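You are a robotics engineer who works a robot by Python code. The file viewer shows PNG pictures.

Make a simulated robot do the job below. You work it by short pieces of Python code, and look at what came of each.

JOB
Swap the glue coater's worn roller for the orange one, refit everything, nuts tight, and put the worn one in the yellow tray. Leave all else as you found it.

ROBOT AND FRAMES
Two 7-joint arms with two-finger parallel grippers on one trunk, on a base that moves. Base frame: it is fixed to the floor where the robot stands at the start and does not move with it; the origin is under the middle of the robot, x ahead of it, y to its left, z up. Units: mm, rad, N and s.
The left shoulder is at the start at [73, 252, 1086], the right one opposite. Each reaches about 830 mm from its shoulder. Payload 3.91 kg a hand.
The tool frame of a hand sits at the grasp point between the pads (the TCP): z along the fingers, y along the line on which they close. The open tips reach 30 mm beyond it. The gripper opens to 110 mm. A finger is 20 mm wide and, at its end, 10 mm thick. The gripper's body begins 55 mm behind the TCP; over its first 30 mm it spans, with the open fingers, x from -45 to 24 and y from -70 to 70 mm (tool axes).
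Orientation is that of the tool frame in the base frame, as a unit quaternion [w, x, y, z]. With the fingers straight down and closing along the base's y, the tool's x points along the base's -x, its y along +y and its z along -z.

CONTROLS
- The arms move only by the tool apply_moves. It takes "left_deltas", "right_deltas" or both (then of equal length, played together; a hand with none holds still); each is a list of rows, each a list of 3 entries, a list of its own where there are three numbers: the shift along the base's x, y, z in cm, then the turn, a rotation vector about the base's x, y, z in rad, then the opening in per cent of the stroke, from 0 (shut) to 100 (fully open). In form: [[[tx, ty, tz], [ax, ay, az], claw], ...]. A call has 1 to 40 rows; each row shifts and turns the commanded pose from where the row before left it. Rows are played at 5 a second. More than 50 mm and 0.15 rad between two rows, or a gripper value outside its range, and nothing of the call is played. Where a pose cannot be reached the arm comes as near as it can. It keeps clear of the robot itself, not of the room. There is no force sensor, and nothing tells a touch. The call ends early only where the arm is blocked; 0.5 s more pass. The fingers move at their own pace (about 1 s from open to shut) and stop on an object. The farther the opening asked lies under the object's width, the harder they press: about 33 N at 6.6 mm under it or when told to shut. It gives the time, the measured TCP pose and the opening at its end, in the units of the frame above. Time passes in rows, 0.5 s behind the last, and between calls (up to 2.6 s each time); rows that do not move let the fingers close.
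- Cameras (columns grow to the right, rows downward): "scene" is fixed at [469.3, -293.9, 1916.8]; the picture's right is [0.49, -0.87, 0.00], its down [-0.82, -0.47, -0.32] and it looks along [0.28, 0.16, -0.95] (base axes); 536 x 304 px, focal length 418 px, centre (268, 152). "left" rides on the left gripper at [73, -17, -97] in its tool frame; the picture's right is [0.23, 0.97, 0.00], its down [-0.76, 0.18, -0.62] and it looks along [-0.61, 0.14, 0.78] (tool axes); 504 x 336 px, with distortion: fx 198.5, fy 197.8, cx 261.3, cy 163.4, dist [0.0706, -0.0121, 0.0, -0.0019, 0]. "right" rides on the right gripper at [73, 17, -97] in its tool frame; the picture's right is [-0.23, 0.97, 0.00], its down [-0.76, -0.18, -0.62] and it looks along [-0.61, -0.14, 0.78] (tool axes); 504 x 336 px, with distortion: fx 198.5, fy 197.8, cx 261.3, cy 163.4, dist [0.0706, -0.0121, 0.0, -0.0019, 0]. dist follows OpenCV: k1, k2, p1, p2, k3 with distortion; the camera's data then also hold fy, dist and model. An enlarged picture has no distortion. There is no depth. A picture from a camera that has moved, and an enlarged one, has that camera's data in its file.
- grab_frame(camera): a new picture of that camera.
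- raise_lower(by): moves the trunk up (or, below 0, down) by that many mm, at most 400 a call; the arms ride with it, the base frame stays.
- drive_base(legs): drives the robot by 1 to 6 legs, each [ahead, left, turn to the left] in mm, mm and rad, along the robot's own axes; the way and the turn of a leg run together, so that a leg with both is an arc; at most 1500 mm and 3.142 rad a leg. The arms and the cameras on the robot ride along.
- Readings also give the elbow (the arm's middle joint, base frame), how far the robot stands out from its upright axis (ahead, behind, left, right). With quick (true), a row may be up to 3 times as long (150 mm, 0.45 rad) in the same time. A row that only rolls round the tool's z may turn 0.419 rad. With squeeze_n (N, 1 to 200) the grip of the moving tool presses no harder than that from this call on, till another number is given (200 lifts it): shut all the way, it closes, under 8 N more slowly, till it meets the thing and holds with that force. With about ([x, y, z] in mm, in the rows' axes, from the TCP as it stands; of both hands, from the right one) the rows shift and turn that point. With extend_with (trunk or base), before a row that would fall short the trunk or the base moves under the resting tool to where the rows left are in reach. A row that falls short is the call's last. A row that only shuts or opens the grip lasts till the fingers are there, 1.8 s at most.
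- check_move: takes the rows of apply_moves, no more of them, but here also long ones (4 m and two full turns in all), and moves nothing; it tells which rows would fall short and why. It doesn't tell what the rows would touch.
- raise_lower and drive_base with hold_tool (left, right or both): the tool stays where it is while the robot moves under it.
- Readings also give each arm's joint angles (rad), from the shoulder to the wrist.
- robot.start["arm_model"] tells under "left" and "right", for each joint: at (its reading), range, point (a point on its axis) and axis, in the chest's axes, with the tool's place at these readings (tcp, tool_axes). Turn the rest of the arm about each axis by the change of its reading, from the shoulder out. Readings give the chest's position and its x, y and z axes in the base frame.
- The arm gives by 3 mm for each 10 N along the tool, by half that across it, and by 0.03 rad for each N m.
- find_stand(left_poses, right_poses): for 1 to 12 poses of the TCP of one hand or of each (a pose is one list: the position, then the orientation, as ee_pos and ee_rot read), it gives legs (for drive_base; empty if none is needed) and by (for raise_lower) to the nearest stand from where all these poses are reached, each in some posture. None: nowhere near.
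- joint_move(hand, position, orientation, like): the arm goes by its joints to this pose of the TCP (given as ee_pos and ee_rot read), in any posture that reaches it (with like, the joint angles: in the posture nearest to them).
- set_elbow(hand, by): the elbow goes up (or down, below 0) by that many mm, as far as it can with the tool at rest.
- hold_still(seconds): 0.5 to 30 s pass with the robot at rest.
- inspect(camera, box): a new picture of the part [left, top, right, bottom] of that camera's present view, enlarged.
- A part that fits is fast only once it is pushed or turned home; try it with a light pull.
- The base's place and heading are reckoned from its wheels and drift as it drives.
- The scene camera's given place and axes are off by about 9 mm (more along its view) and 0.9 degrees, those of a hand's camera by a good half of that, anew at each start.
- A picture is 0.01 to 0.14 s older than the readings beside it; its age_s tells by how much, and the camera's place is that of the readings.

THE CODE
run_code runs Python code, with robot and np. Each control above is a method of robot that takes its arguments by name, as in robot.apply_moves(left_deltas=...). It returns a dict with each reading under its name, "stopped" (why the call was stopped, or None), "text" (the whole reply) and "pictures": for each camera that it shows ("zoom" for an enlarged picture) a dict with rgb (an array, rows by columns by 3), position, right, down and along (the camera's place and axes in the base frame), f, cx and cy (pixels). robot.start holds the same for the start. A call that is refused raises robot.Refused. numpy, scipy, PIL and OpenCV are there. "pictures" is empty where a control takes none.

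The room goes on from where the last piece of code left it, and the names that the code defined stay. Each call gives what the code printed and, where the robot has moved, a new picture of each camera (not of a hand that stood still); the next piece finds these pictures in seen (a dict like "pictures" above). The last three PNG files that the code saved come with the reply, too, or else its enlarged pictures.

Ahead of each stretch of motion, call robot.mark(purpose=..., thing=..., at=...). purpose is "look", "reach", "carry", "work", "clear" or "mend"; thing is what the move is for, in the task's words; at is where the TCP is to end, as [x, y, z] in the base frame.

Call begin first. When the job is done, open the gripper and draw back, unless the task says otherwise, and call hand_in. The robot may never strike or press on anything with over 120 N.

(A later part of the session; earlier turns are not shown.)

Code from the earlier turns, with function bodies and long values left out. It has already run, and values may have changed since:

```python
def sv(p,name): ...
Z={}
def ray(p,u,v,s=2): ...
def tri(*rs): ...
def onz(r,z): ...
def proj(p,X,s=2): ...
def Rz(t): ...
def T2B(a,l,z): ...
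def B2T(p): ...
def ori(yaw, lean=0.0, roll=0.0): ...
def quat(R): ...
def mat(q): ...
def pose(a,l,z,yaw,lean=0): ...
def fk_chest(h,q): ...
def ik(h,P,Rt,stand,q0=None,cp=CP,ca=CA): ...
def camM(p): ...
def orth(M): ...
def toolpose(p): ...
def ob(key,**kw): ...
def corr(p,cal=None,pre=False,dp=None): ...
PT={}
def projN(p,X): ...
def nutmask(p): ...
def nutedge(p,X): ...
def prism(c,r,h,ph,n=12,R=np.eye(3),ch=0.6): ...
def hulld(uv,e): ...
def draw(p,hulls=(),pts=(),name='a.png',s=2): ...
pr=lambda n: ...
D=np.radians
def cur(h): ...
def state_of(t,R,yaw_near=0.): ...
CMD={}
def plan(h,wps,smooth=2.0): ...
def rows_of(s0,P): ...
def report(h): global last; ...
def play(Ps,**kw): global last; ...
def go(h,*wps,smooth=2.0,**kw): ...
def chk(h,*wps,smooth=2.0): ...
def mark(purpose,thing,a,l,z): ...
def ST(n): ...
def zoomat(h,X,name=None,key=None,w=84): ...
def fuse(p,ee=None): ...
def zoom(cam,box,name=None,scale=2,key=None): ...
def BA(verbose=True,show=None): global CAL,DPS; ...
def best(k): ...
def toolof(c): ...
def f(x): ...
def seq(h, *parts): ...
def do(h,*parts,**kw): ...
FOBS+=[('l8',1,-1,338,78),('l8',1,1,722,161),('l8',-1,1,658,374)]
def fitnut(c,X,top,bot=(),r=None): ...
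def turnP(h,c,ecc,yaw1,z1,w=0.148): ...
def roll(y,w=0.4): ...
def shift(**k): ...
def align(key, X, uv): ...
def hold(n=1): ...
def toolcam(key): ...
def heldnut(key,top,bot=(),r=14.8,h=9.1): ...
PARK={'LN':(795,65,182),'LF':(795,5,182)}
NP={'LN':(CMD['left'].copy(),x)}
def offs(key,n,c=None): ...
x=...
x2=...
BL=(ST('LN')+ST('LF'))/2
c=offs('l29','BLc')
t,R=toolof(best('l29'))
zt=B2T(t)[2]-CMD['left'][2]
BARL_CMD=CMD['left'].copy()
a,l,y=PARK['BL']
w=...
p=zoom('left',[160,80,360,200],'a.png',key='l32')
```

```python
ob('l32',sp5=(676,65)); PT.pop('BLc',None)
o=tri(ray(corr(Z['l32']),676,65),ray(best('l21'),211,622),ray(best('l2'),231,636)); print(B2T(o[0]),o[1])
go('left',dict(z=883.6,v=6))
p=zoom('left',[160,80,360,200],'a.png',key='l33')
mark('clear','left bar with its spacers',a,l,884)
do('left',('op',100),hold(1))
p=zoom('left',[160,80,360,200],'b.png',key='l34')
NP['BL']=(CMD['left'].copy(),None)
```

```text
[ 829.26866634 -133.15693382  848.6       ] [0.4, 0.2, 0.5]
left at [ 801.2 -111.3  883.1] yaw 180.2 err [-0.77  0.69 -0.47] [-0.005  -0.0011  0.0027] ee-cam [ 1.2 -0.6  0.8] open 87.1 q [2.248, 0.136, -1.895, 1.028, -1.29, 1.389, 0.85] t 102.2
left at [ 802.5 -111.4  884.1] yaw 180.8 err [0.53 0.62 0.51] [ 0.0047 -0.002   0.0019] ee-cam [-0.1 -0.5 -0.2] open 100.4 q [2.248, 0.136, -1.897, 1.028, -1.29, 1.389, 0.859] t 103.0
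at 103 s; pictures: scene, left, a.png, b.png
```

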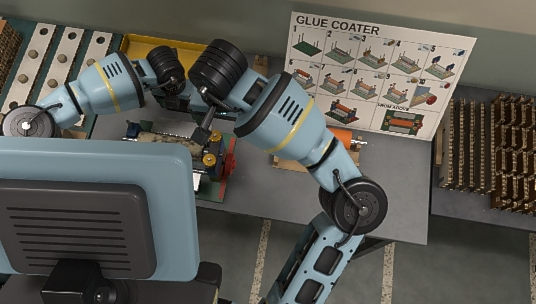

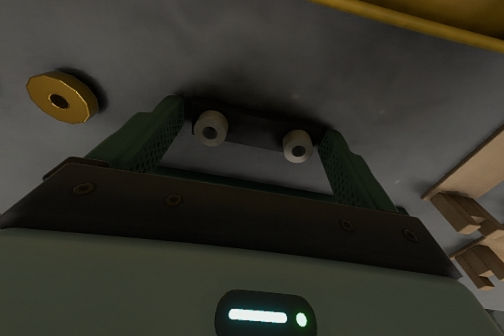

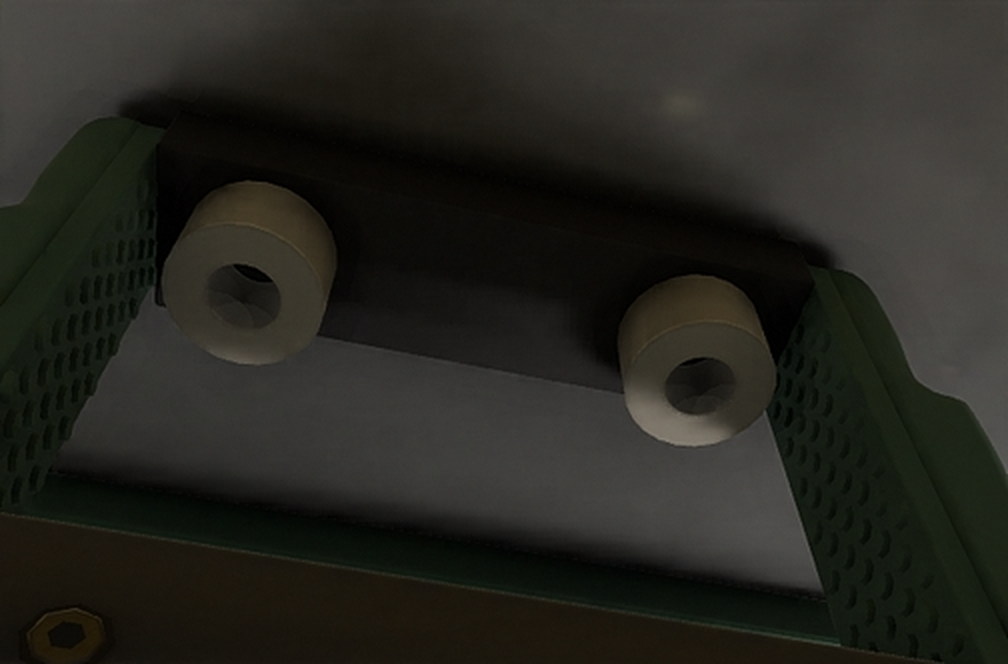

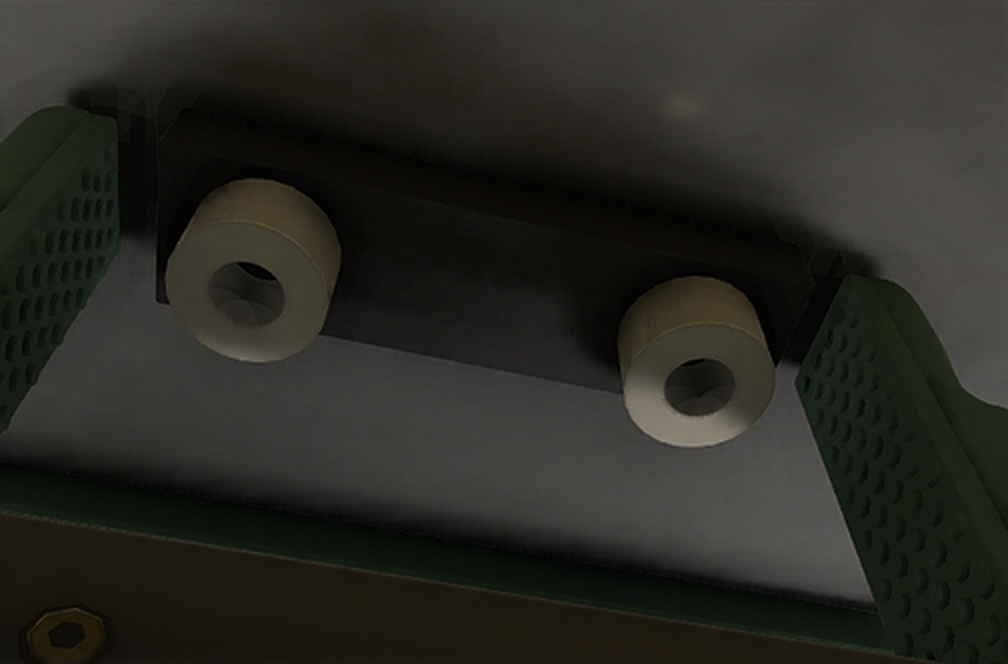

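```python
a,l,z=ST('RN')
wl=[dict(z=940,v=25),dict(a=770,l=-50,z=1030,yaw=D(160)),dict(a=700,l=35,z=1090,yaw=D(90.5),op=80)]
wr=[dict(a=635,l=-285,z=1130,yaw=D(-120),op=70,lean=0,roll=0),dict(a=a,l=l,z=1075,yaw=D(-235),op=42),dict(z=1056,yaw=D(-247)),dict(z=1032,v=12)]
chk('left',*wl); chk('right',*wr)
mark('reach','near right nut',a,l,1031)
play({'left':plan('left',wl),'right':plan('right',wr)})
p=zoomat('right',PT['RN'],'a.png','r7',w=110); print(proj(corr(p),PT['RN']))
p=zoomat('right',PT['RF'],'b.png','r8',w=130); print(proj(corr(p),PT['RF']))
```

```text
16 every row is in reach
35 every row is in reach
left at [ 700.2   34.1 1090.3] yaw 90.4 err [ 0.18 -0.93  0.32] [-0.0017 -0.005   0.0018] ee-cam [0.4 2.  1. ] open 79.9 q [2.555, 0.661, -1.628, 1.574, -1.211, 1.789, -0.618] t 110.4
right at [ 619.1 -247.9 1032.9] yaw -246.6 err [-1.24  0.04  0.92] [ 0.0068  0.0002 -0.0051] ee-cam [-0.5 -1.2 -2.6] open 42.3 q [2.653, 0.436, -1.803, 1.847, -1.094, 1.461, 2.484] t 110.4
[500.01657759 345.40697258]
[480.85092767 343.82398893]
at 110 s; pictures: scene, right, left, a.png, b.png
```

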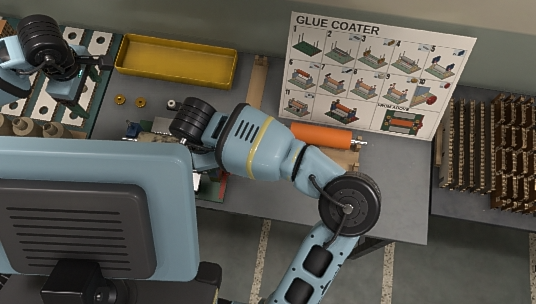

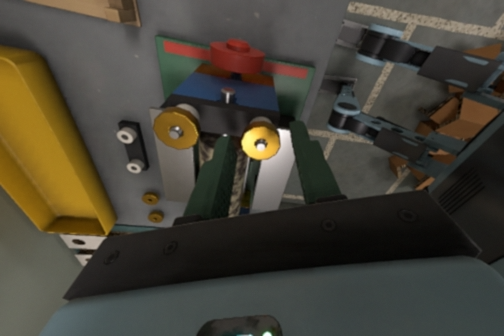

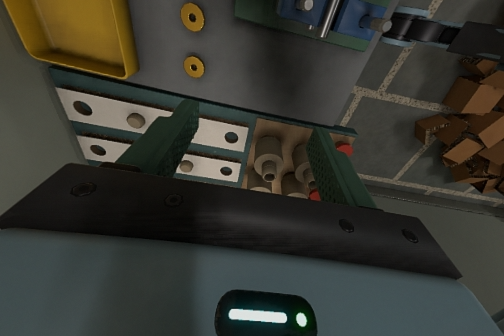

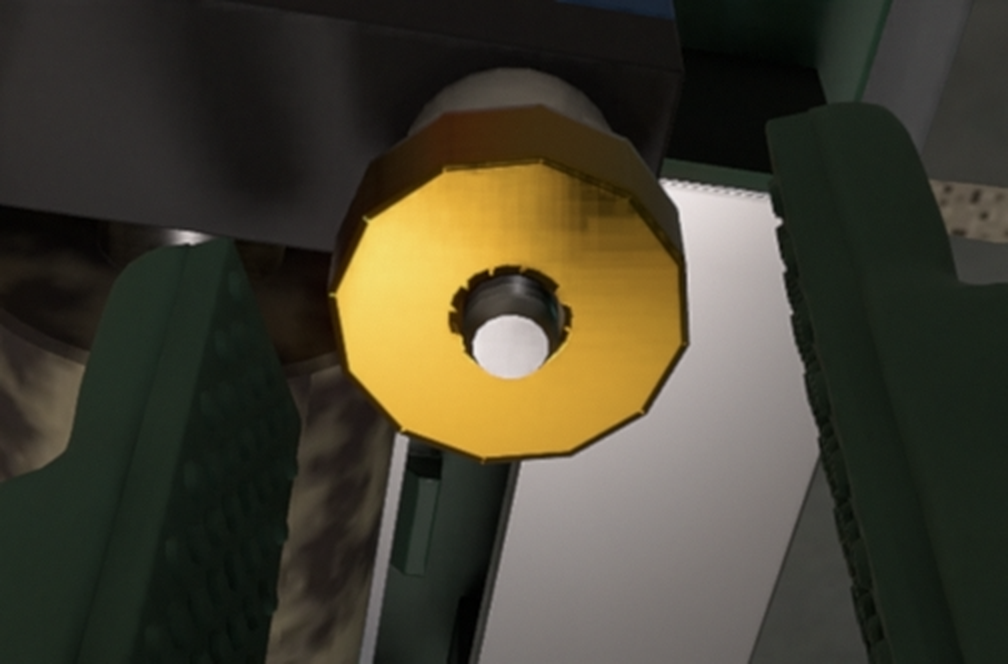

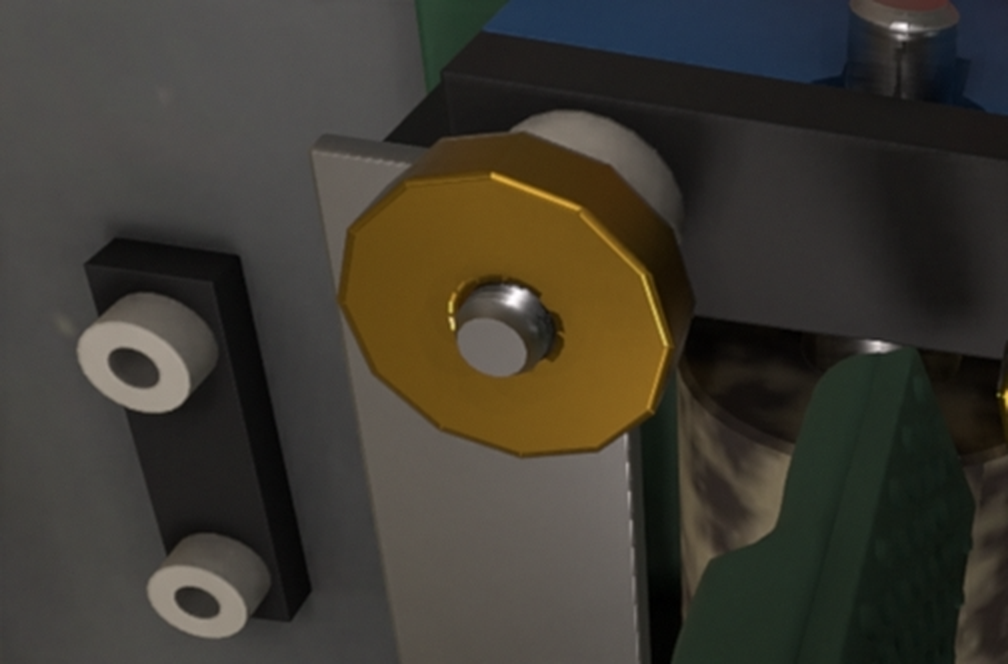

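```python
ob('r7',RN=(510,346),bRno=(683,70)); ob('r8',RF=(491,348),sp5=(64,324))
FOBS+=[('r7',1,-1,231,237),('r7',-1,-1,301,424),('r7',1,1,765,121)]
BA(show=['LN','LF','RN','RF','sp5','sp2'])
cRN=offs('r7','RN')
fitnut(best('r7'),PT['RN'],[(544,157),(632,195),(686,264),(689,343),(646,413),(572,455),(484,463),(399,431),(344,368),(329,295),(364,218),(445,167)],[(542,105),(626,140),(448,113)])
```

```text
cost 43.4629063970477
left [4.6159, 5.754, 1.1101, -0.0015, -0.0087, 0.0021]
right [-0.0587, -2.5298, -3.6744, 0.0046, -0.0031, 0.0056]
scene [-5.8531, -6.5696, 6.2535, 0.0079, 0.0005, -0.0034]
odo [-0.5604, -2.9701, 0.0056]
fin [9.7319, 0.8022, 30.1097]
LF [ 679.3  -37.5 1009.4] [0.3 0.3 0.8]
LN [ 619.2  -38.  1009.6] [0.2 0.2 0.8]
RF [ 680.2 -247.6 1009.9] [0.4 0.4 0.9]
RN [ 620.3 -248.1 1010.1] [0.4 0.3 0.9]
sp2 [ 635.7 -315.7  851.4] [0.9 0.6 2. ]
sp5 [ 828.8 -133.   848.7] [0.5 0.4 1.1]
res ('l5', -1, 1, 731, 545) [-0.4  2.3]
res ('l7', -1, 1, 721, 385) [ 0.4 -2.8]
res ('l8', -1, 1, 658, 374) [ 0.  -2.2]
pose dev {'l1': [0.0, -0.2, 0.2], 'l2': [-0.4, 0.0, -0.2], 'l7': [-0.4, -0.3, -0.0], 'l5': [0.3, 0.4, -0.0], 'l11': [0.3, 0.1, 0.0], 'l21': [0.0, -0.3, 0.4], 'l10': [0.2, 0.8, -0.5], 'l29': [0.1, 0.0, -0.0], 'l32': [-0.4, -0.1, 0.1], 'r1': [-0.1, 0.1, 0.4], 'r3': [-0.3, -0.5, -0.3], 'r7': [0.6, -0.0, -0.1], 's1': [0.0, 0.1, -0.0]}
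tool [ 619.64 -248.56 1031.48] cmd [ 620.37 -247.98 1032.  ] stud in tool [-0.26 -0.88 21.42] -> cmd on axis [ 621.06 -247.48] z offset -0.52
dz,r,h [-3.96 14.74  8.98] phase 0.2 3.4
at 110 s; pictures: none, as the robot has not moved
```

```python
SA,SL=621.0,-247.6
mark('work','near right nut',SA,SL,1036)
P=seq('right',shift(a=SA,l=SL,z=1030.0),hold(1),('op',0),shift(dz=1.1),roll(68,0.33))
print(robot.check_move(right_deltas=rows_of(CMD['right'],P))['text'])
play({'right':P})
p=zoomat('right',PT['RN'],'a.png','r9',w=110); print(proj(corr(p),PT['RN']))
p=zoomat('right',PT['RF'],'b.png','r10',w=130); print(proj(corr(p),PT['RF']))
```

```text
every row is in reach
right at [ 620.3 -247.  1031.6] yaw 68.1 err [-0.7   0.6   0.51] [0.0015 0.     0.0018] ee-cam [-0.1 -1.  -2. ] open 26.6 q [2.299, 0.445, -1.388, 1.848, -1.326, 1.773, -2.89] t 115.4
[505.87895491 342.46140191]
[494.16967746 341.92755835]
at 115 s; pictures: scene, right, a.png, b.png
```

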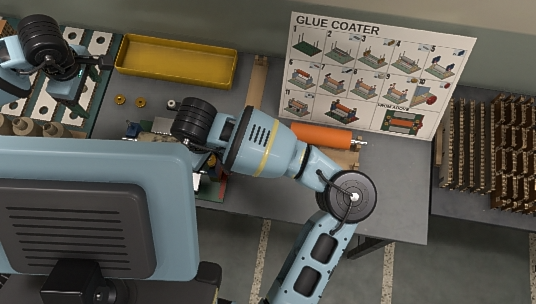

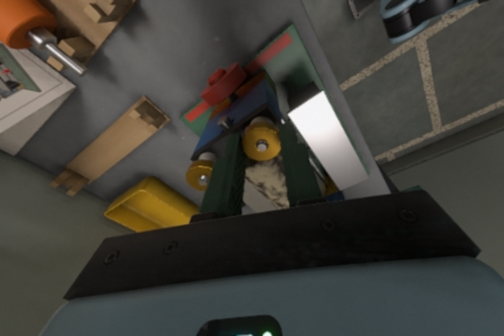

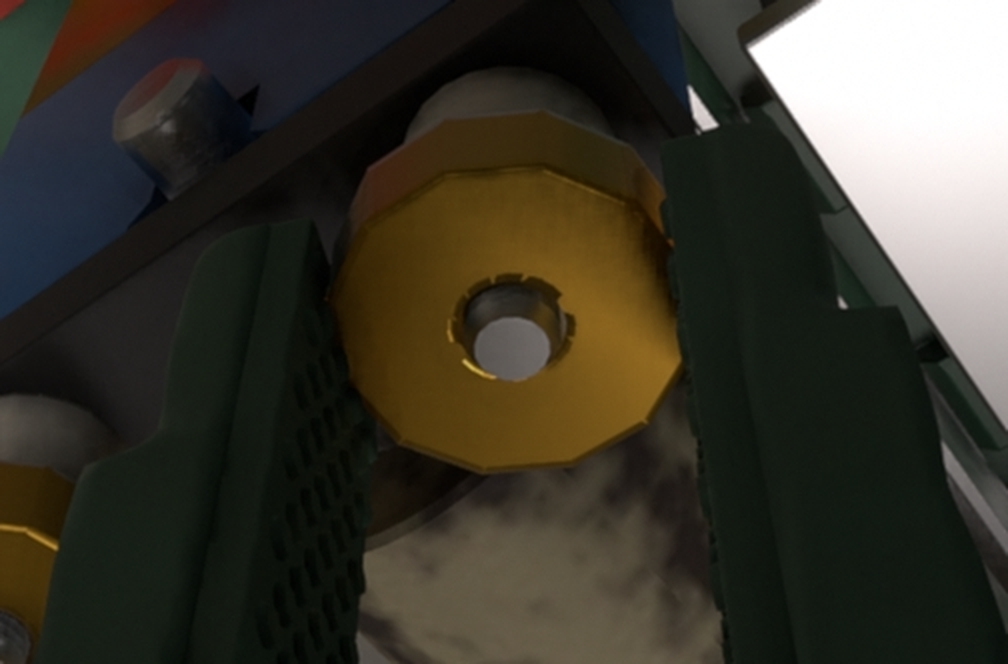

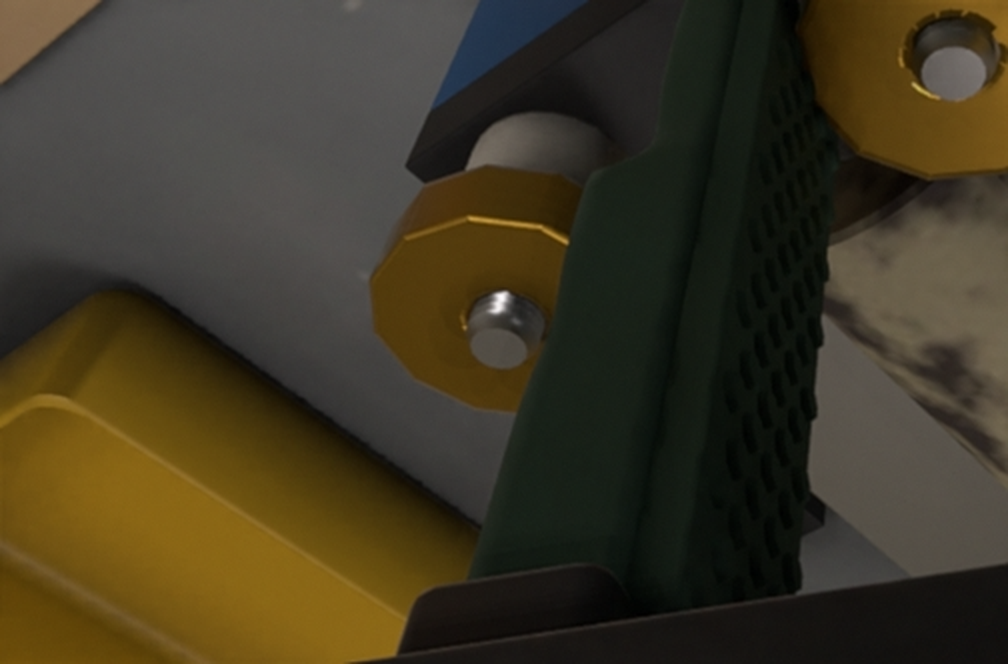

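```python
ob('r9',RN=(512,349)); ob('r10',RF=(498,348))
do('right',('op',39),shift(z=1031.0),roll(-247),hold(1),('op',0),shift(dz=1.1),roll(68,0.33))
do('right',('op',39),shift(z=1032.0),roll(-247),hold(1),('op',0),shift(dz=1.1),roll(68,0.33))
do('right',('op',39),shift(z=1032.8),roll(-247),hold(1),('op',0),shift(dz=3.0),roll(-22,0.33))
p=zoomat('right',PT['RN'],'a.png','r11',w=110); print(proj(corr(p),PT['RN']))
p=zoomat('right',PT['RF'],'b.png','r12',w=130); print(proj(corr(p),PT['RF']))
```

```text
right at [ 619.7 -247.5 1032.8] yaw 68.1 err [-1.28  0.09  0.73] [ 0.0016 -0.0009  0.0012] ee-cam [ 0.1 -0.5 -1.2] open 26.6 q [2.281, 0.442, -1.372, 1.848, -1.34, 1.785, -2.887] t 124.1
right at [ 619.4 -247.  1032.2] yaw 68.3 err [-1.58  0.59 -0.88] [0.0046 0.0027 0.    ] ee-cam [ 0.2 -1.  -0.2] open 26.6 q [2.278, 0.438, -1.358, 1.843, -1.34, 1.799, -2.889] t 132.8
right at [ 620.3 -247.3 1034.6] yaw -21.7 err [-0.74  0.33 -1.24] [ 0.0052 -0.0041  0.002 ] ee-cam [ 0.1 -0.8  0.8] open 26.6 q [2.349, 0.45, -1.426, 1.84, -1.29, 1.745, -1.333] t 140.6
[506.82321628 325.63337322]
[507.57928908 327.07379637]
at 141 s; pictures: scene, right, a.png, b.png
```

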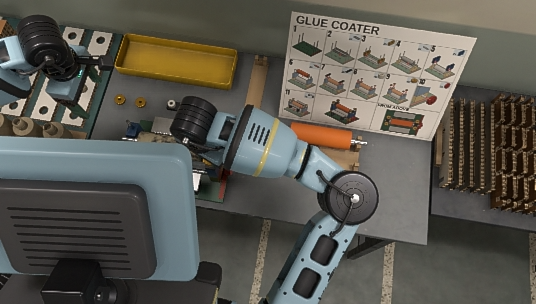

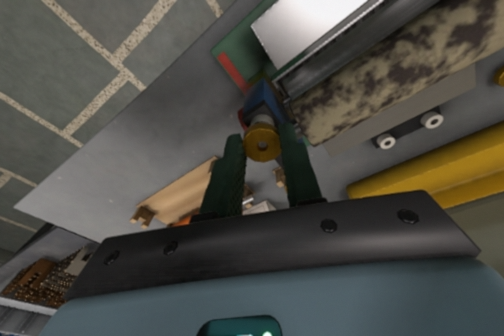

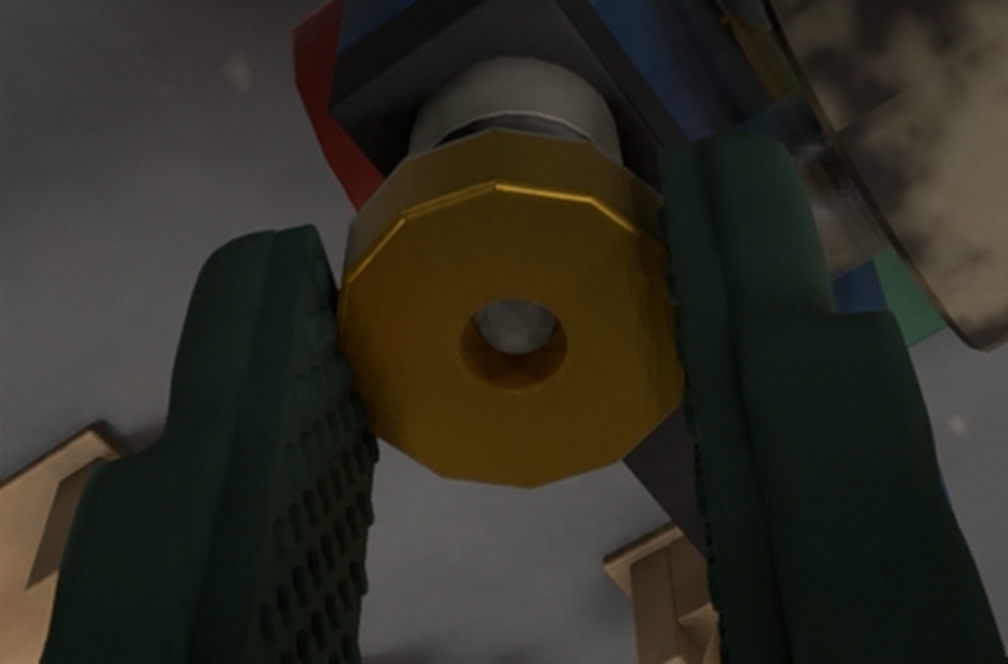

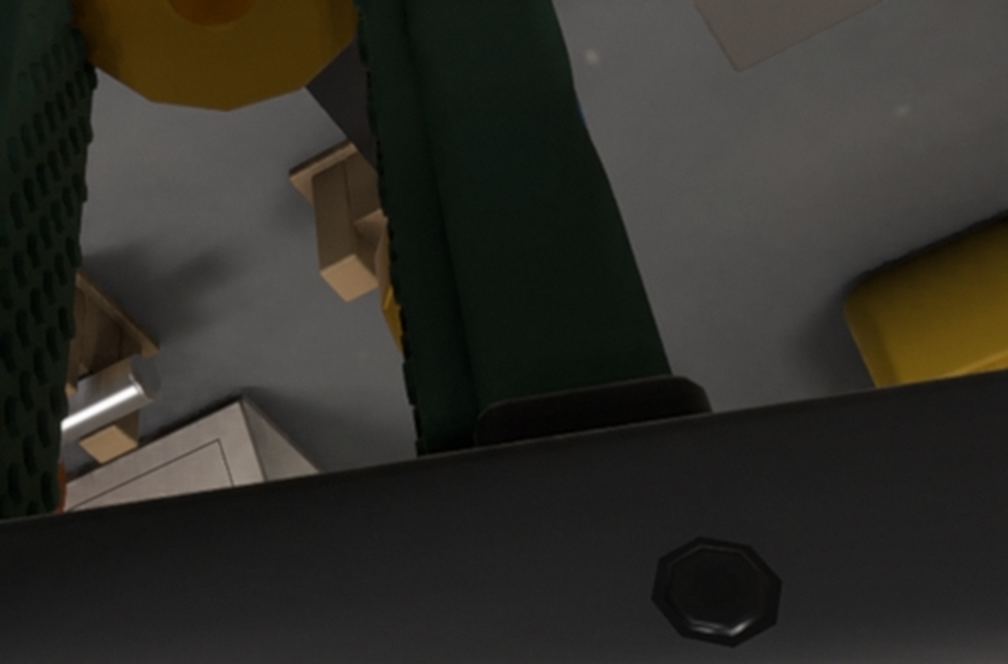

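```python
ob('r11',sp2=(237,72),bRno=(330,110))
x=heldnut('r11',[(494,181),(593,197),(667,256),(622,459),(533,489),(443,476),(342,287),(402,211)],[(496,128),(590,143),(407,158)])
PARK['RN']=(590,-390,-22); PARK['RF']=(590,-455,-22); PARK['BR']=(595,-560,0.5)
a,l,y=PARK['RN']
w=[dict(z=1058,v=18),dict(a=605,l=-320,z=1050),dict(a=a,l=l,z=965,yaw=D(y)),dict(z=897,v=30)]
chk('right',*w)
mark('carry','near right nut',a,l,887)
go('right',*w)
p=zoomat('right',T2B(a,l,860),'a.png','r13',w=110)
p=zoom('right',[250,20,480,170],'b.png',key='r14'); print({n:proj(corr(p),PT[n]).round().tolist() for n in ('sp2','sp3')})
```

```text
nut top centre in tool [-0.66  0.18 22.39] phase 7.2 4.9
11 every row is in reach
right at [ 587.9 -388.8  897.7] yaw -21.8 err [-2.06  1.15  0.7 ] [ 0.0038 -0.0015 -0.0022] ee-cam [ 0.6 -1.7 -0.8] open 26.6 q [2.142, 0.934, -1.592, 2.203, -1.555, 1.564, -1.494] t 143.1
{'sp2': [558.0, 462.0], 'sp3': [659.0, 555.0]}
at 143 s; pictures: scene, right, a.png, b.png
```

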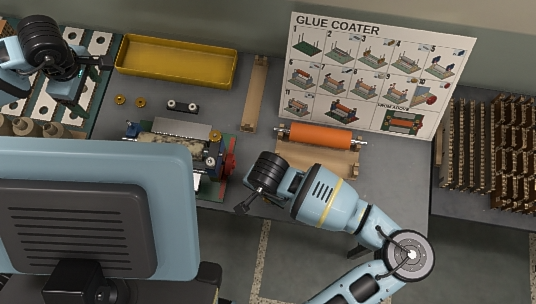

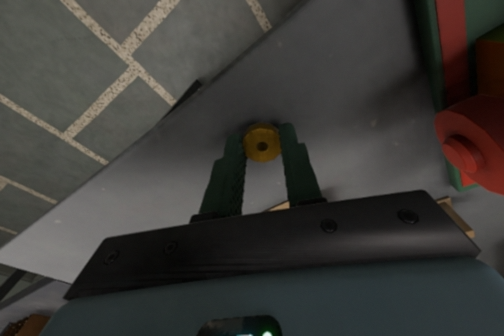

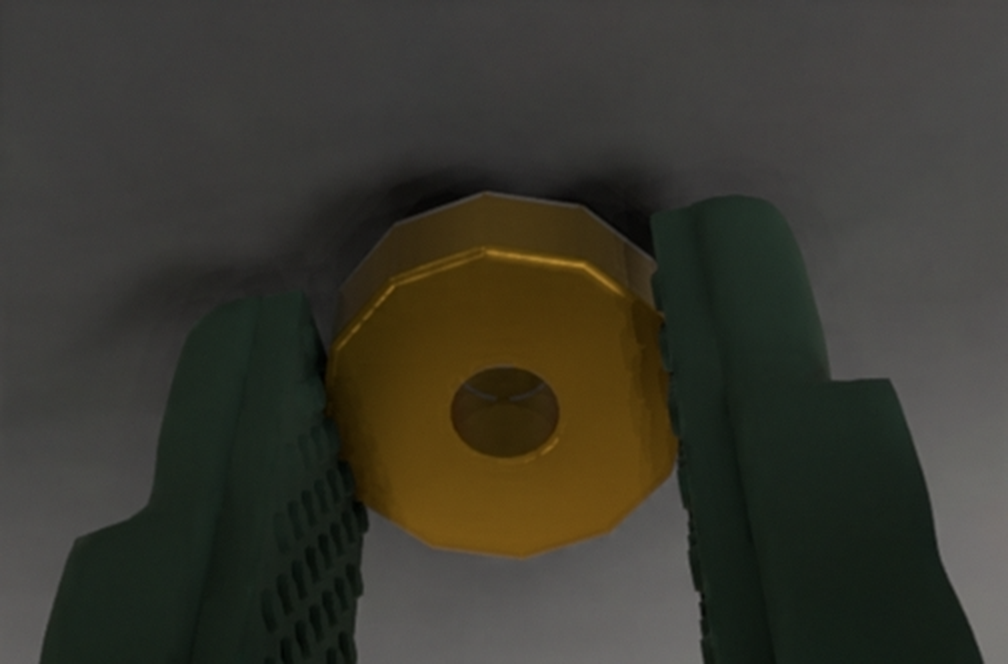

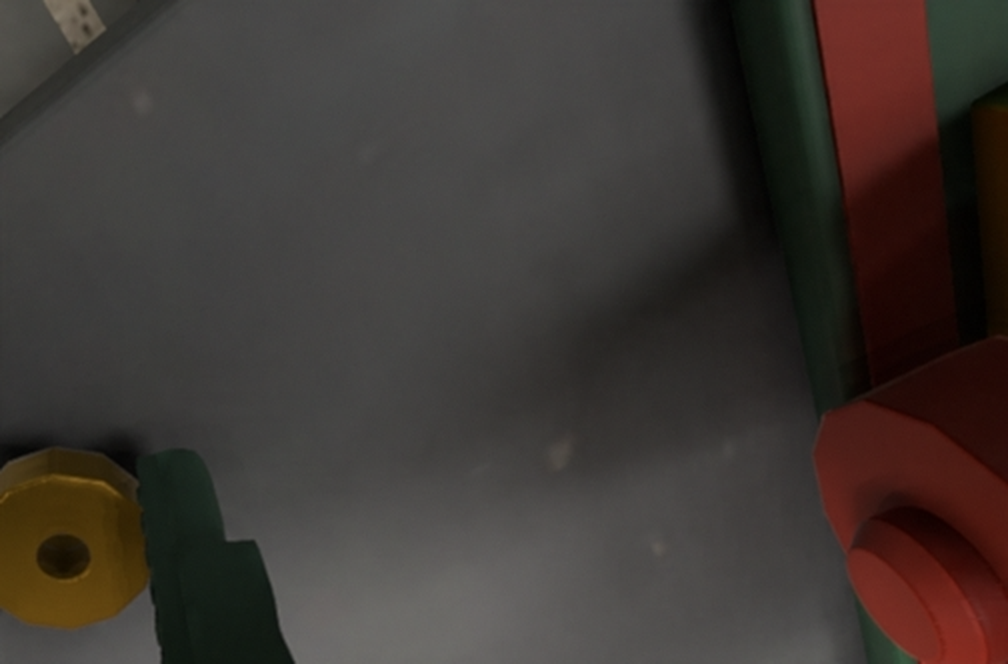

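```python
ob('r14',sp2=(560,455),sp3=(658,548))
BA(show=['LN','LF','RN','RF','sp5','sp2','sp3'])
go('right',dict(z=885.2,v=6))
mark('clear','near right nut',a,l,885)
do('right',('op',39),hold(1))
p=zoomat('right',T2B(a,l,860),'a.png','r15',w=110)
NP['RN']=(CMD['right'].copy(),None)
s=ST('RF'); SA,SL=s[0]+0.9,s[1]+0.2
w=[dict(z=930,v=30),dict(a=620,l=-360,z=1030,yaw=D(-80)),dict(a=SA,l=SL,z=1075,yaw=D(-215),op=41),dict(z=1055,yaw=D(-247)),dict(z=1031.0,v=12)]
chk('right',*w)
mark('reach','far right nut',SA,SL,1031)
go('right',*w)
p=zoomat('right',PT['RF'],'b.png','r16',w=110); print(proj(corr(p),PT['RF']))
p=zoomat('right',PT['RN'],'c.png','r17',w=110); print(proj(corr(p),PT['RN']))
```

```text
cost 46.05288050543307
left [4.6049, 5.7496, 1.2509, -0.0014, -0.0088, 0.0025]
right [-0.094, -2.4017, -3.4905, 0.0055, -0.0031, 0.006]
scene [-5.6781, -7.1343, 6.8431, 0.0071, 0.0001, -0.0032]
odo [-0.6265, -2.4172, 0.0049]
fin [9.7174, 0.7588, 30.1004]
LF [ 679.2  -37.4 1009.5] [0.3 0.3 0.8]
LN [ 619.2  -37.9 1009.7] [0.2 0.2 0.8]
RF [ 680.1 -247.3 1009.9] [0.3 0.3 0.8]
RN [ 620.3 -247.7 1010. ] [0.3 0.3 0.8]
sp2 [ 635.4 -315.2  851. ] [0.6 0.4 1.3]
sp3 [ 666.2 -305.6  850.9] [0.7 0.5 1.4]
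sp5 [ 828.7 -132.9  848.6] [0.5 0.4 1. ]
res ('l5', -1, 1, 731, 545) [-0.4  2.3]
res ('l7', -1, 1, 721, 385) [ 0.3 -2.9]
res ('l8', -1, 1, 658, 374) [-0.  -2.2]
pose dev {'l1': [-0.0, -0.3, 0.3], 'l2': [-0.3, 0.1, -0.3], 'l7': [-0.4, -0.2, -0.0], 'l5': [0.4, 0.5, -0.1], 'l11': [0.3, 0.2, 0.0], 'l21': [-0.0, -0.2, 0.4], 'l10': [0.2, 1.0, -0.5], 'l29': [0.0, 0.2, 0.1], 'l32': [-0.4, -0.0, 0.1], 'r1': [-0.1, 0.2, 0.4], 'r11': [-0.3, -0.5, 0.1], 'r14': [0.2, -0.1, 0.2], 'r3': [-0.3, -0.3, -0.4], 'r10': [0.0, -0.3, -0.3], 'r7': [0.6, 0.2, -0.1], 's1': [0.0, 0.1, -0.0]}
right at [ 589.9 -389.4  885.7] yaw -21.8 err [-0.12  0.56  0.5 ] [ 0.0037 -0.0008 -0.0012] ee-cam [ 1.  -0.5  0.5] open 26.6 q [2.117, 0.93, -1.602, 2.199, -1.583, 1.55, -1.496] t 144.0
right at [ 588.1 -390.2  884.7] yaw -21.8 err [-1.88 -0.18 -0.48] [ 0.0032 -0.0009 -0.0018] ee-cam [ 2.6 -0.7 -1.2] open 38.9 q [2.114, 0.934, -1.606, 2.199, -1.588, 1.546, -1.499] t 144.8
34 every row is in reach
right at [ 680.1 -247.7 1029.7] yaw -246.9 err [-0.93 -0.59 -1.29] [ 0.0021  0.0013 -0.001 ] ee-cam [ 0.1 -1.4 -0.4] open 40.1 q [2.595, 0.374, -1.829, 1.616, -1.122, 1.492, 2.33] t 151.9
[500.43346352 338.54934791]
[509.33003477 340.90002471]
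at 152 s; pictures: scene, right, a.png, b.png, c.png
```

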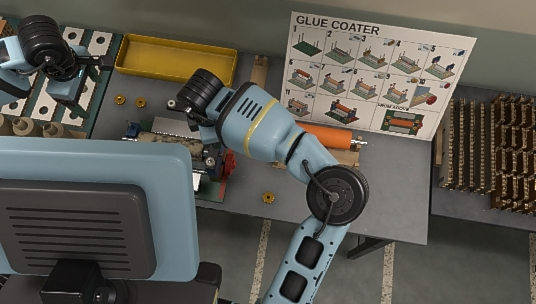

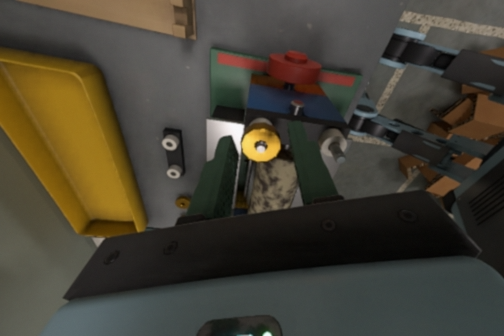

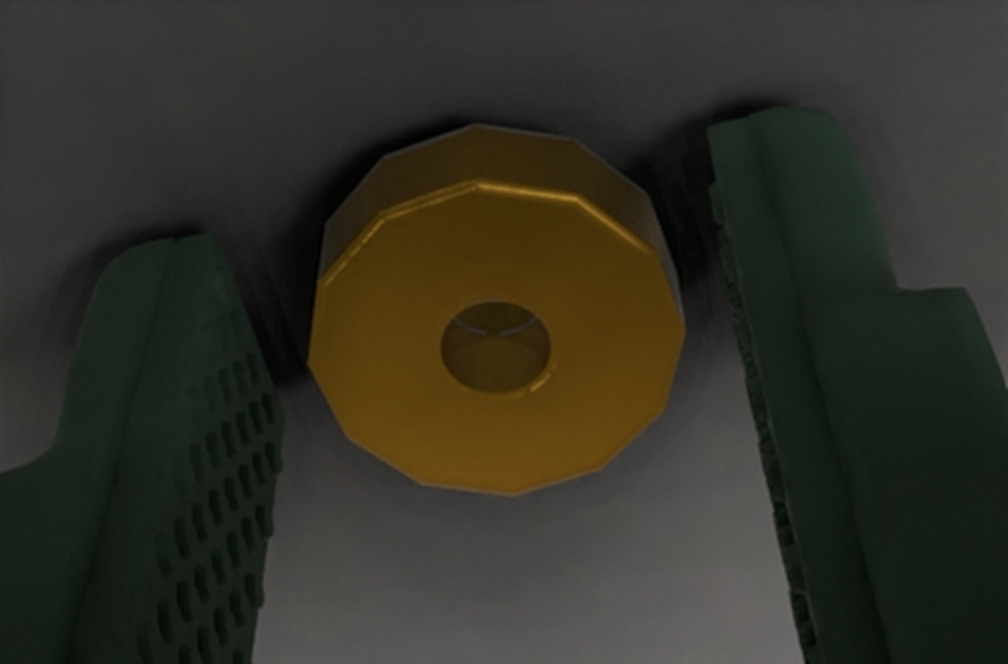

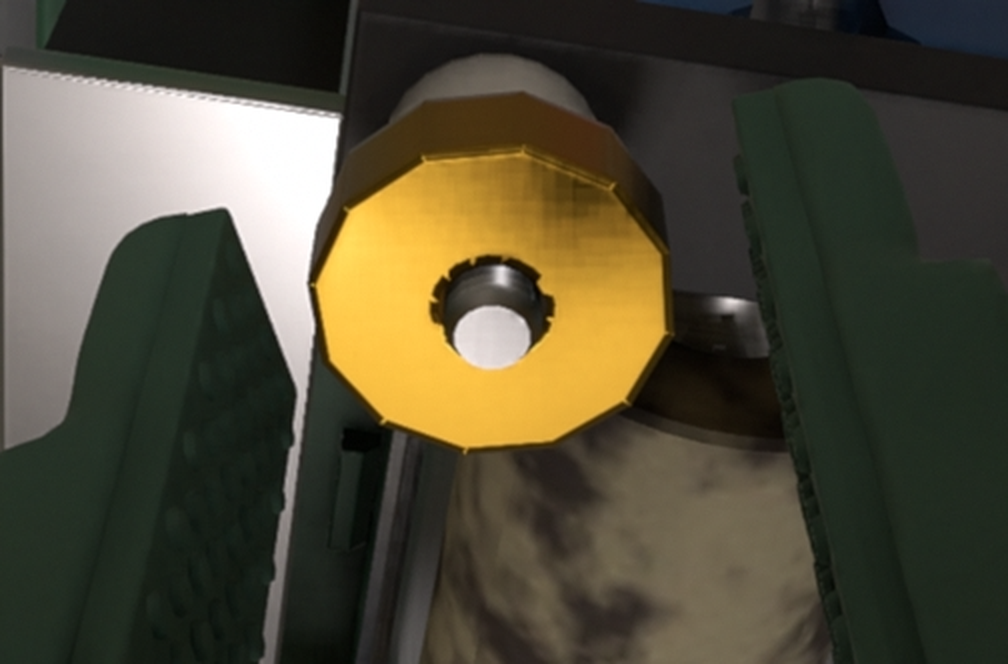

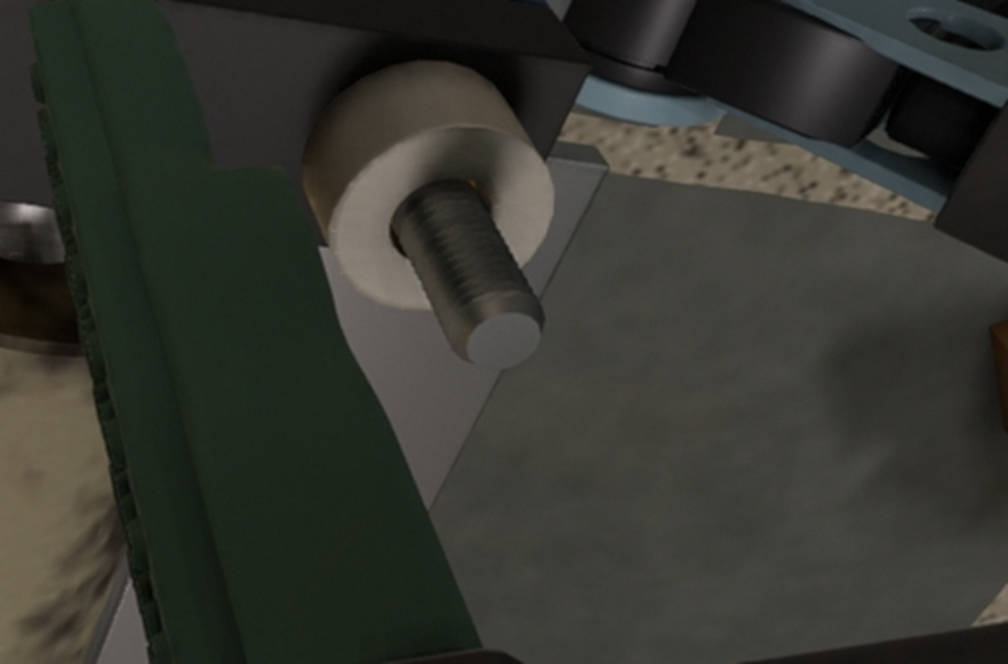

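```python
x=heldnut('r15',[(477,180),(580,196),(655,256),(686,333),(667,412),(603,469),(515,496),(421,485),(346,440),(307,366),(320,288),(381,214)],[(477,123),(575,139),(649,193),(384,156),(326,221)])
NP['RN']=(NP['RN'][0],x)
ob('r16',RF=(491,337)); ob('r17',RN=(503,339),bRno=(591,63))
BA(show=['RN','RF'])
c=offs('r16','RF'); SA,SL=c
zo=B2T(toolof(best('r16'))[0])[2]-CMD['right'][2]
z0=1029.5-zo
mark('work','far right nut',SA,SL,1036)
do('right',shift(a=SA,l=SL,z=z0),hold(1),('op',0),shift(dz=1.1),roll(56,0.33))
do('right',('op',39),shift(z=z0+1),roll(-259),hold(1),('op',0),shift(dz=1.1),roll(56,0.33))
do('right',('op',39),shift(z=z0+2),roll(-259),hold(1),('op',0),shift(dz=1.1),roll(56,0.33))
do('right',('op',39),shift(z=z0+2.8),roll(-259),hold(1),('op',0),shift(dz=3.0),roll(-34,0.33))
p=zoomat('right',PT['RF'],'a.png','r18',w=110); print(proj(corr(p),PT['RF']))
```

```text
nut top centre in tool [ 0.4   1.03 19.25] phase 7.6 4.6
cost 46.70509731012074
left [4.5878, 5.7324, 1.2719, -0.0015, -0.0087, 0.0023]
right [-0.1067, -2.4397, -3.4572, 0.0052, -0.0029, 0.006]
scene [-5.6125, -7.1776, 6.7245, 0.0072, 0.0001, -0.0035]
odo [-0.6527, -2.4226, 0.0049]
fin [9.7157, 0.7503, 30.097]
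RF [ 680.3 -247.2 1009.8] [0.3 0.3 0.8]
RN [ 620.4 -247.7 1009.9] [0.3 0.3 0.8]
res ('l5', -1, 1, 731, 545) [-0.4  2.3]
res ('l7', -1, 1, 721, 385) [ 0.3 -2.9]
res ('l8', -1, 1, 658, 374) [-0.  -2.2]
pose dev {'l1': [-0.0, -0.3, 0.3], 'l2': [-0.3, 0.1, -0.4], 'l7': [-0.3, -0.2, -0.0], 'l5': [0.4, 0.5, -0.0], 'l11': [0.3, 0.2, 0.0], 'l21': [-0.0, -0.2, 0.4], 'l10': [0.2, 1.0, -0.5], 'l29': [0.0, 0.2, 0.1], 'l32': [-0.4, -0.0, 0.1], 'r1': [-0.1, 0.2, 0.4], 'r11': [-0.2, -0.5, 0.1], 'r14': [0.3, -0.2, 0.2], 'r3': [-0.2, -0.3, -0.4], 'r10': [0.1, -0.4, -0.2], 'r7': [0.7, 0.1, -0.0], 'r16': [-0.5, 0.1, -0.1], 's1': [0.0, 0.1, -0.0]}
tool [ 679.62 -248.3  1029.44] cmd [ 681.   -247.09 1031.  ] stud in tool [-0.75 -1.02 19.63] -> cmd on axis [ 681.67 -246.03] z offset -1.56
right at [ 681.  -246.8 1031.9] yaw 56.0 err [-0.66 -0.74 -0.27] [ 0.0001 -0.0027 -0.0011] ee-cam [-0.7 -0.4 -1.2] open 27.1 q [2.323, 0.386, -1.447, 1.606, -1.361, 1.766, -2.871] t 156.9
right at [ 681.  -246.7 1032. ] yaw 56.2 err [-0.71 -0.69 -1.13] [0.0039 0.0006 0.002 ] ee-cam [-0.7 -0.5 -0.8] open 27.1 q [2.3, 0.387, -1.429, 1.609, -1.379, 1.773, -2.871] t 165.6
right at [ 680.4 -246.5 1032.9] yaw 56.2 err [-1.31 -0.45 -1.3 ] [0.003  0.0009 0.0003] ee-cam [ 0.3 -0.9  0.9] open 27.1 q [2.3, 0.384, -1.415, 1.607, -1.382, 1.787, -2.869] t 174.3
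right at [ 682.  -245.9 1036.7] yaw -33.9 err [ 0.35  0.16 -0.18] [0.0015 0.0021 0.0023] ee-cam [-2.  -0.3  0.7] open 27.1 q [2.398, 0.391, -1.529, 1.6, -1.3, 1.71, -1.318] t 182.0
[511.09743679 332.79249059]
at 182 s; pictures: scene, right, a.png
```

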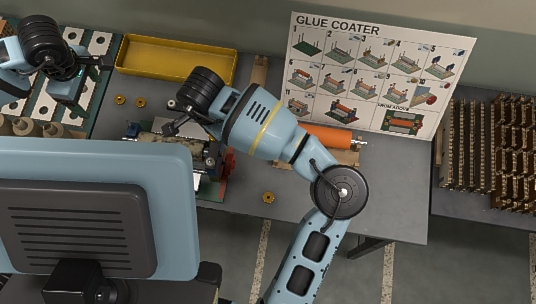

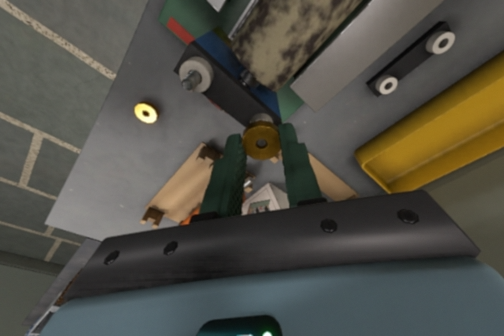

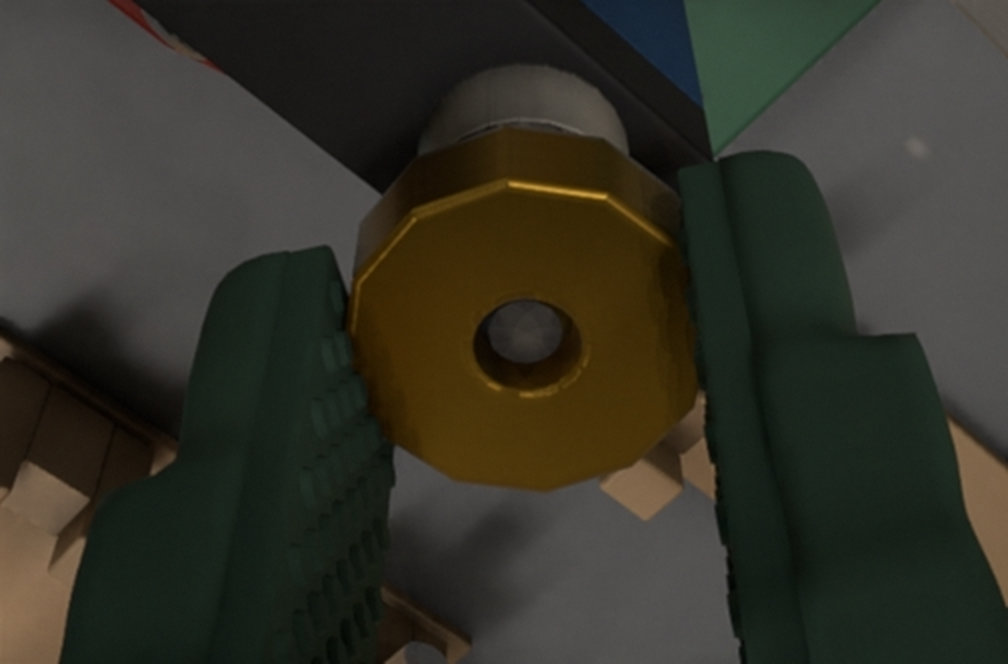

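```python
x=heldnut('r18',[(508,179),(607,192),(680,252),(637,462),(547,492),(457,481),(353,287),(413,211)],[(510,127),(603,140),(418,158)])
PARK['RF']=(590,-455,-34); a,l,y=PARK['RF']
zs=851+13.0+x[2]-1.0; print(zs)
w=[dict(z=1060,v=18),dict(a=645,l=-340,z=1050),dict(a=a,l=l,z=965,yaw=D(y)),dict(z=898,v=30),dict(z=zs,v=6)]
mark('carry','far right nut',a,l,zs)
go('right',*w)
p=zoomat('right',T2B(a,l,860),'a.png','r19',w=110)
```

```text
nut top centre in tool [ 0.35  0.05 24.08] phase 6.9 4.7
887.07832964112
right at [ 589.1 -454.4  887.4] yaw -34.1 err [-0.9   0.56  0.35] [-0.0018  0.0029  0.0004] ee-cam [-0.4 -0.1 -0.7] open 27.1 q [2.129, 1.121, -1.63, 2.201, -1.587, 1.532, -1.468] t 184.9
at 185 s; pictures: scene, right, a.png
```

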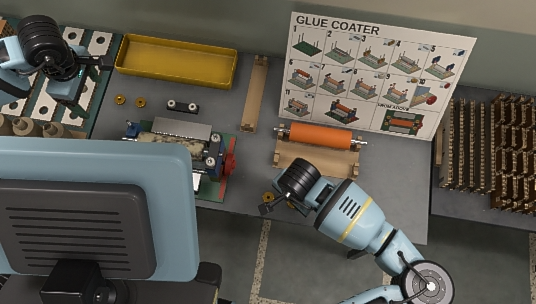

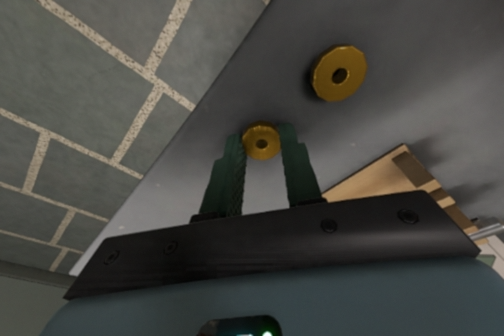

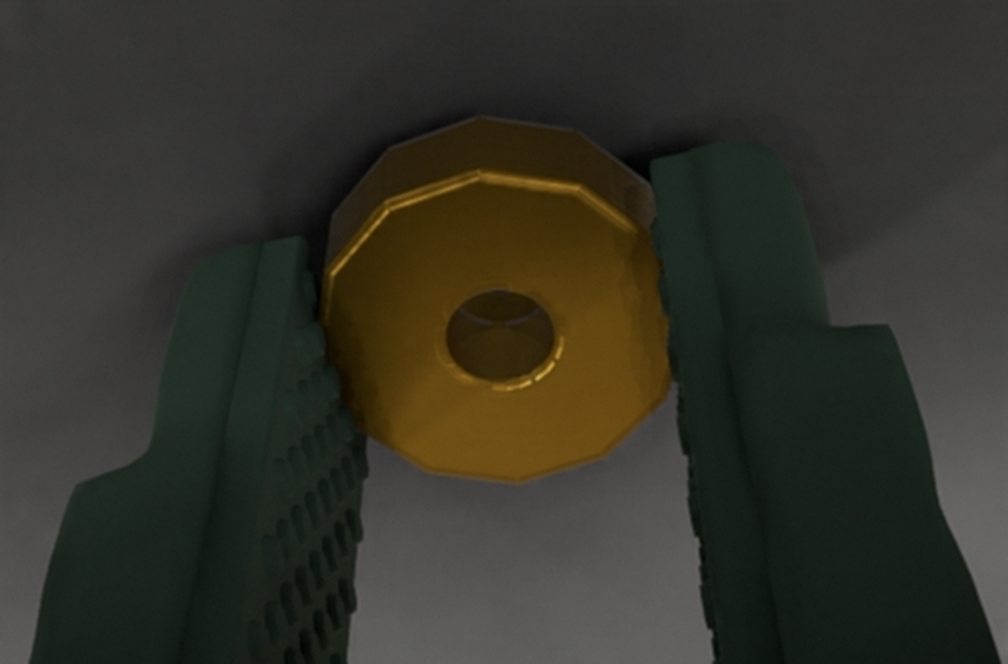

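```python
mark('clear','far right nut',a,l,zs)
do('right',('op',39),hold(1))
p=zoomat('right',T2B(a,l,860),'a.png','r20',w=110)
NP['RF']=(CMD['right'].copy(),None)
BR=(ST('RN')+ST('RF'))/2; a,l=BR[0]+1.0,BR[1]+0.5
w=[dict(z=930,v=30),dict(a=620,l=-370,z=1030,yaw=D(-60),op=70),dict(a=a,l=l,z=1075,yaw=D(-85),op=101),dict(z=1050,yaw=D(-89.6)),dict(z=1003,v=15)]
chk('right',*w)
mark('reach','right bar with its spacers',a,l,1002)
go('right',*w)
p=zoom('right',[160,90,360,210],'b.png',key='r21')
print({n:proj(corr(p),PT[n]).round().tolist() for n in ('RF','RN','bRni','bRno')})
```

```text
right at [ 588.9 -453.9  886.5] yaw -34.2 err [-1.11  1.13 -0.6 ] [-0.0034  0.0005  0.0009] ee-cam [ 0.2 -1.5 -2.1] open 39.2 q [2.128, 1.121, -1.632, 2.201, -1.59, 1.531, -1.468] t 185.6
14 every row is in reach
right at [ 650.2 -247.3 1002.4] yaw -89.7 err [-1.18 -0.29 -0.6 ] [-0.0017  0.0003  0.0027] ee-cam [-0.2 -0.7 -0.7] open 101.1 q [2.398, 0.44, -1.614, 1.766, -1.297, 1.597, -0.255] t 188.7
{'RF': [772.0, 401.0], 'RN': [276.0, 493.0], 'bRni': [192.0, 302.0], 'bRno': [257.0, 428.0]}
at 189 s; pictures: scene, right, a.png, b.png
```

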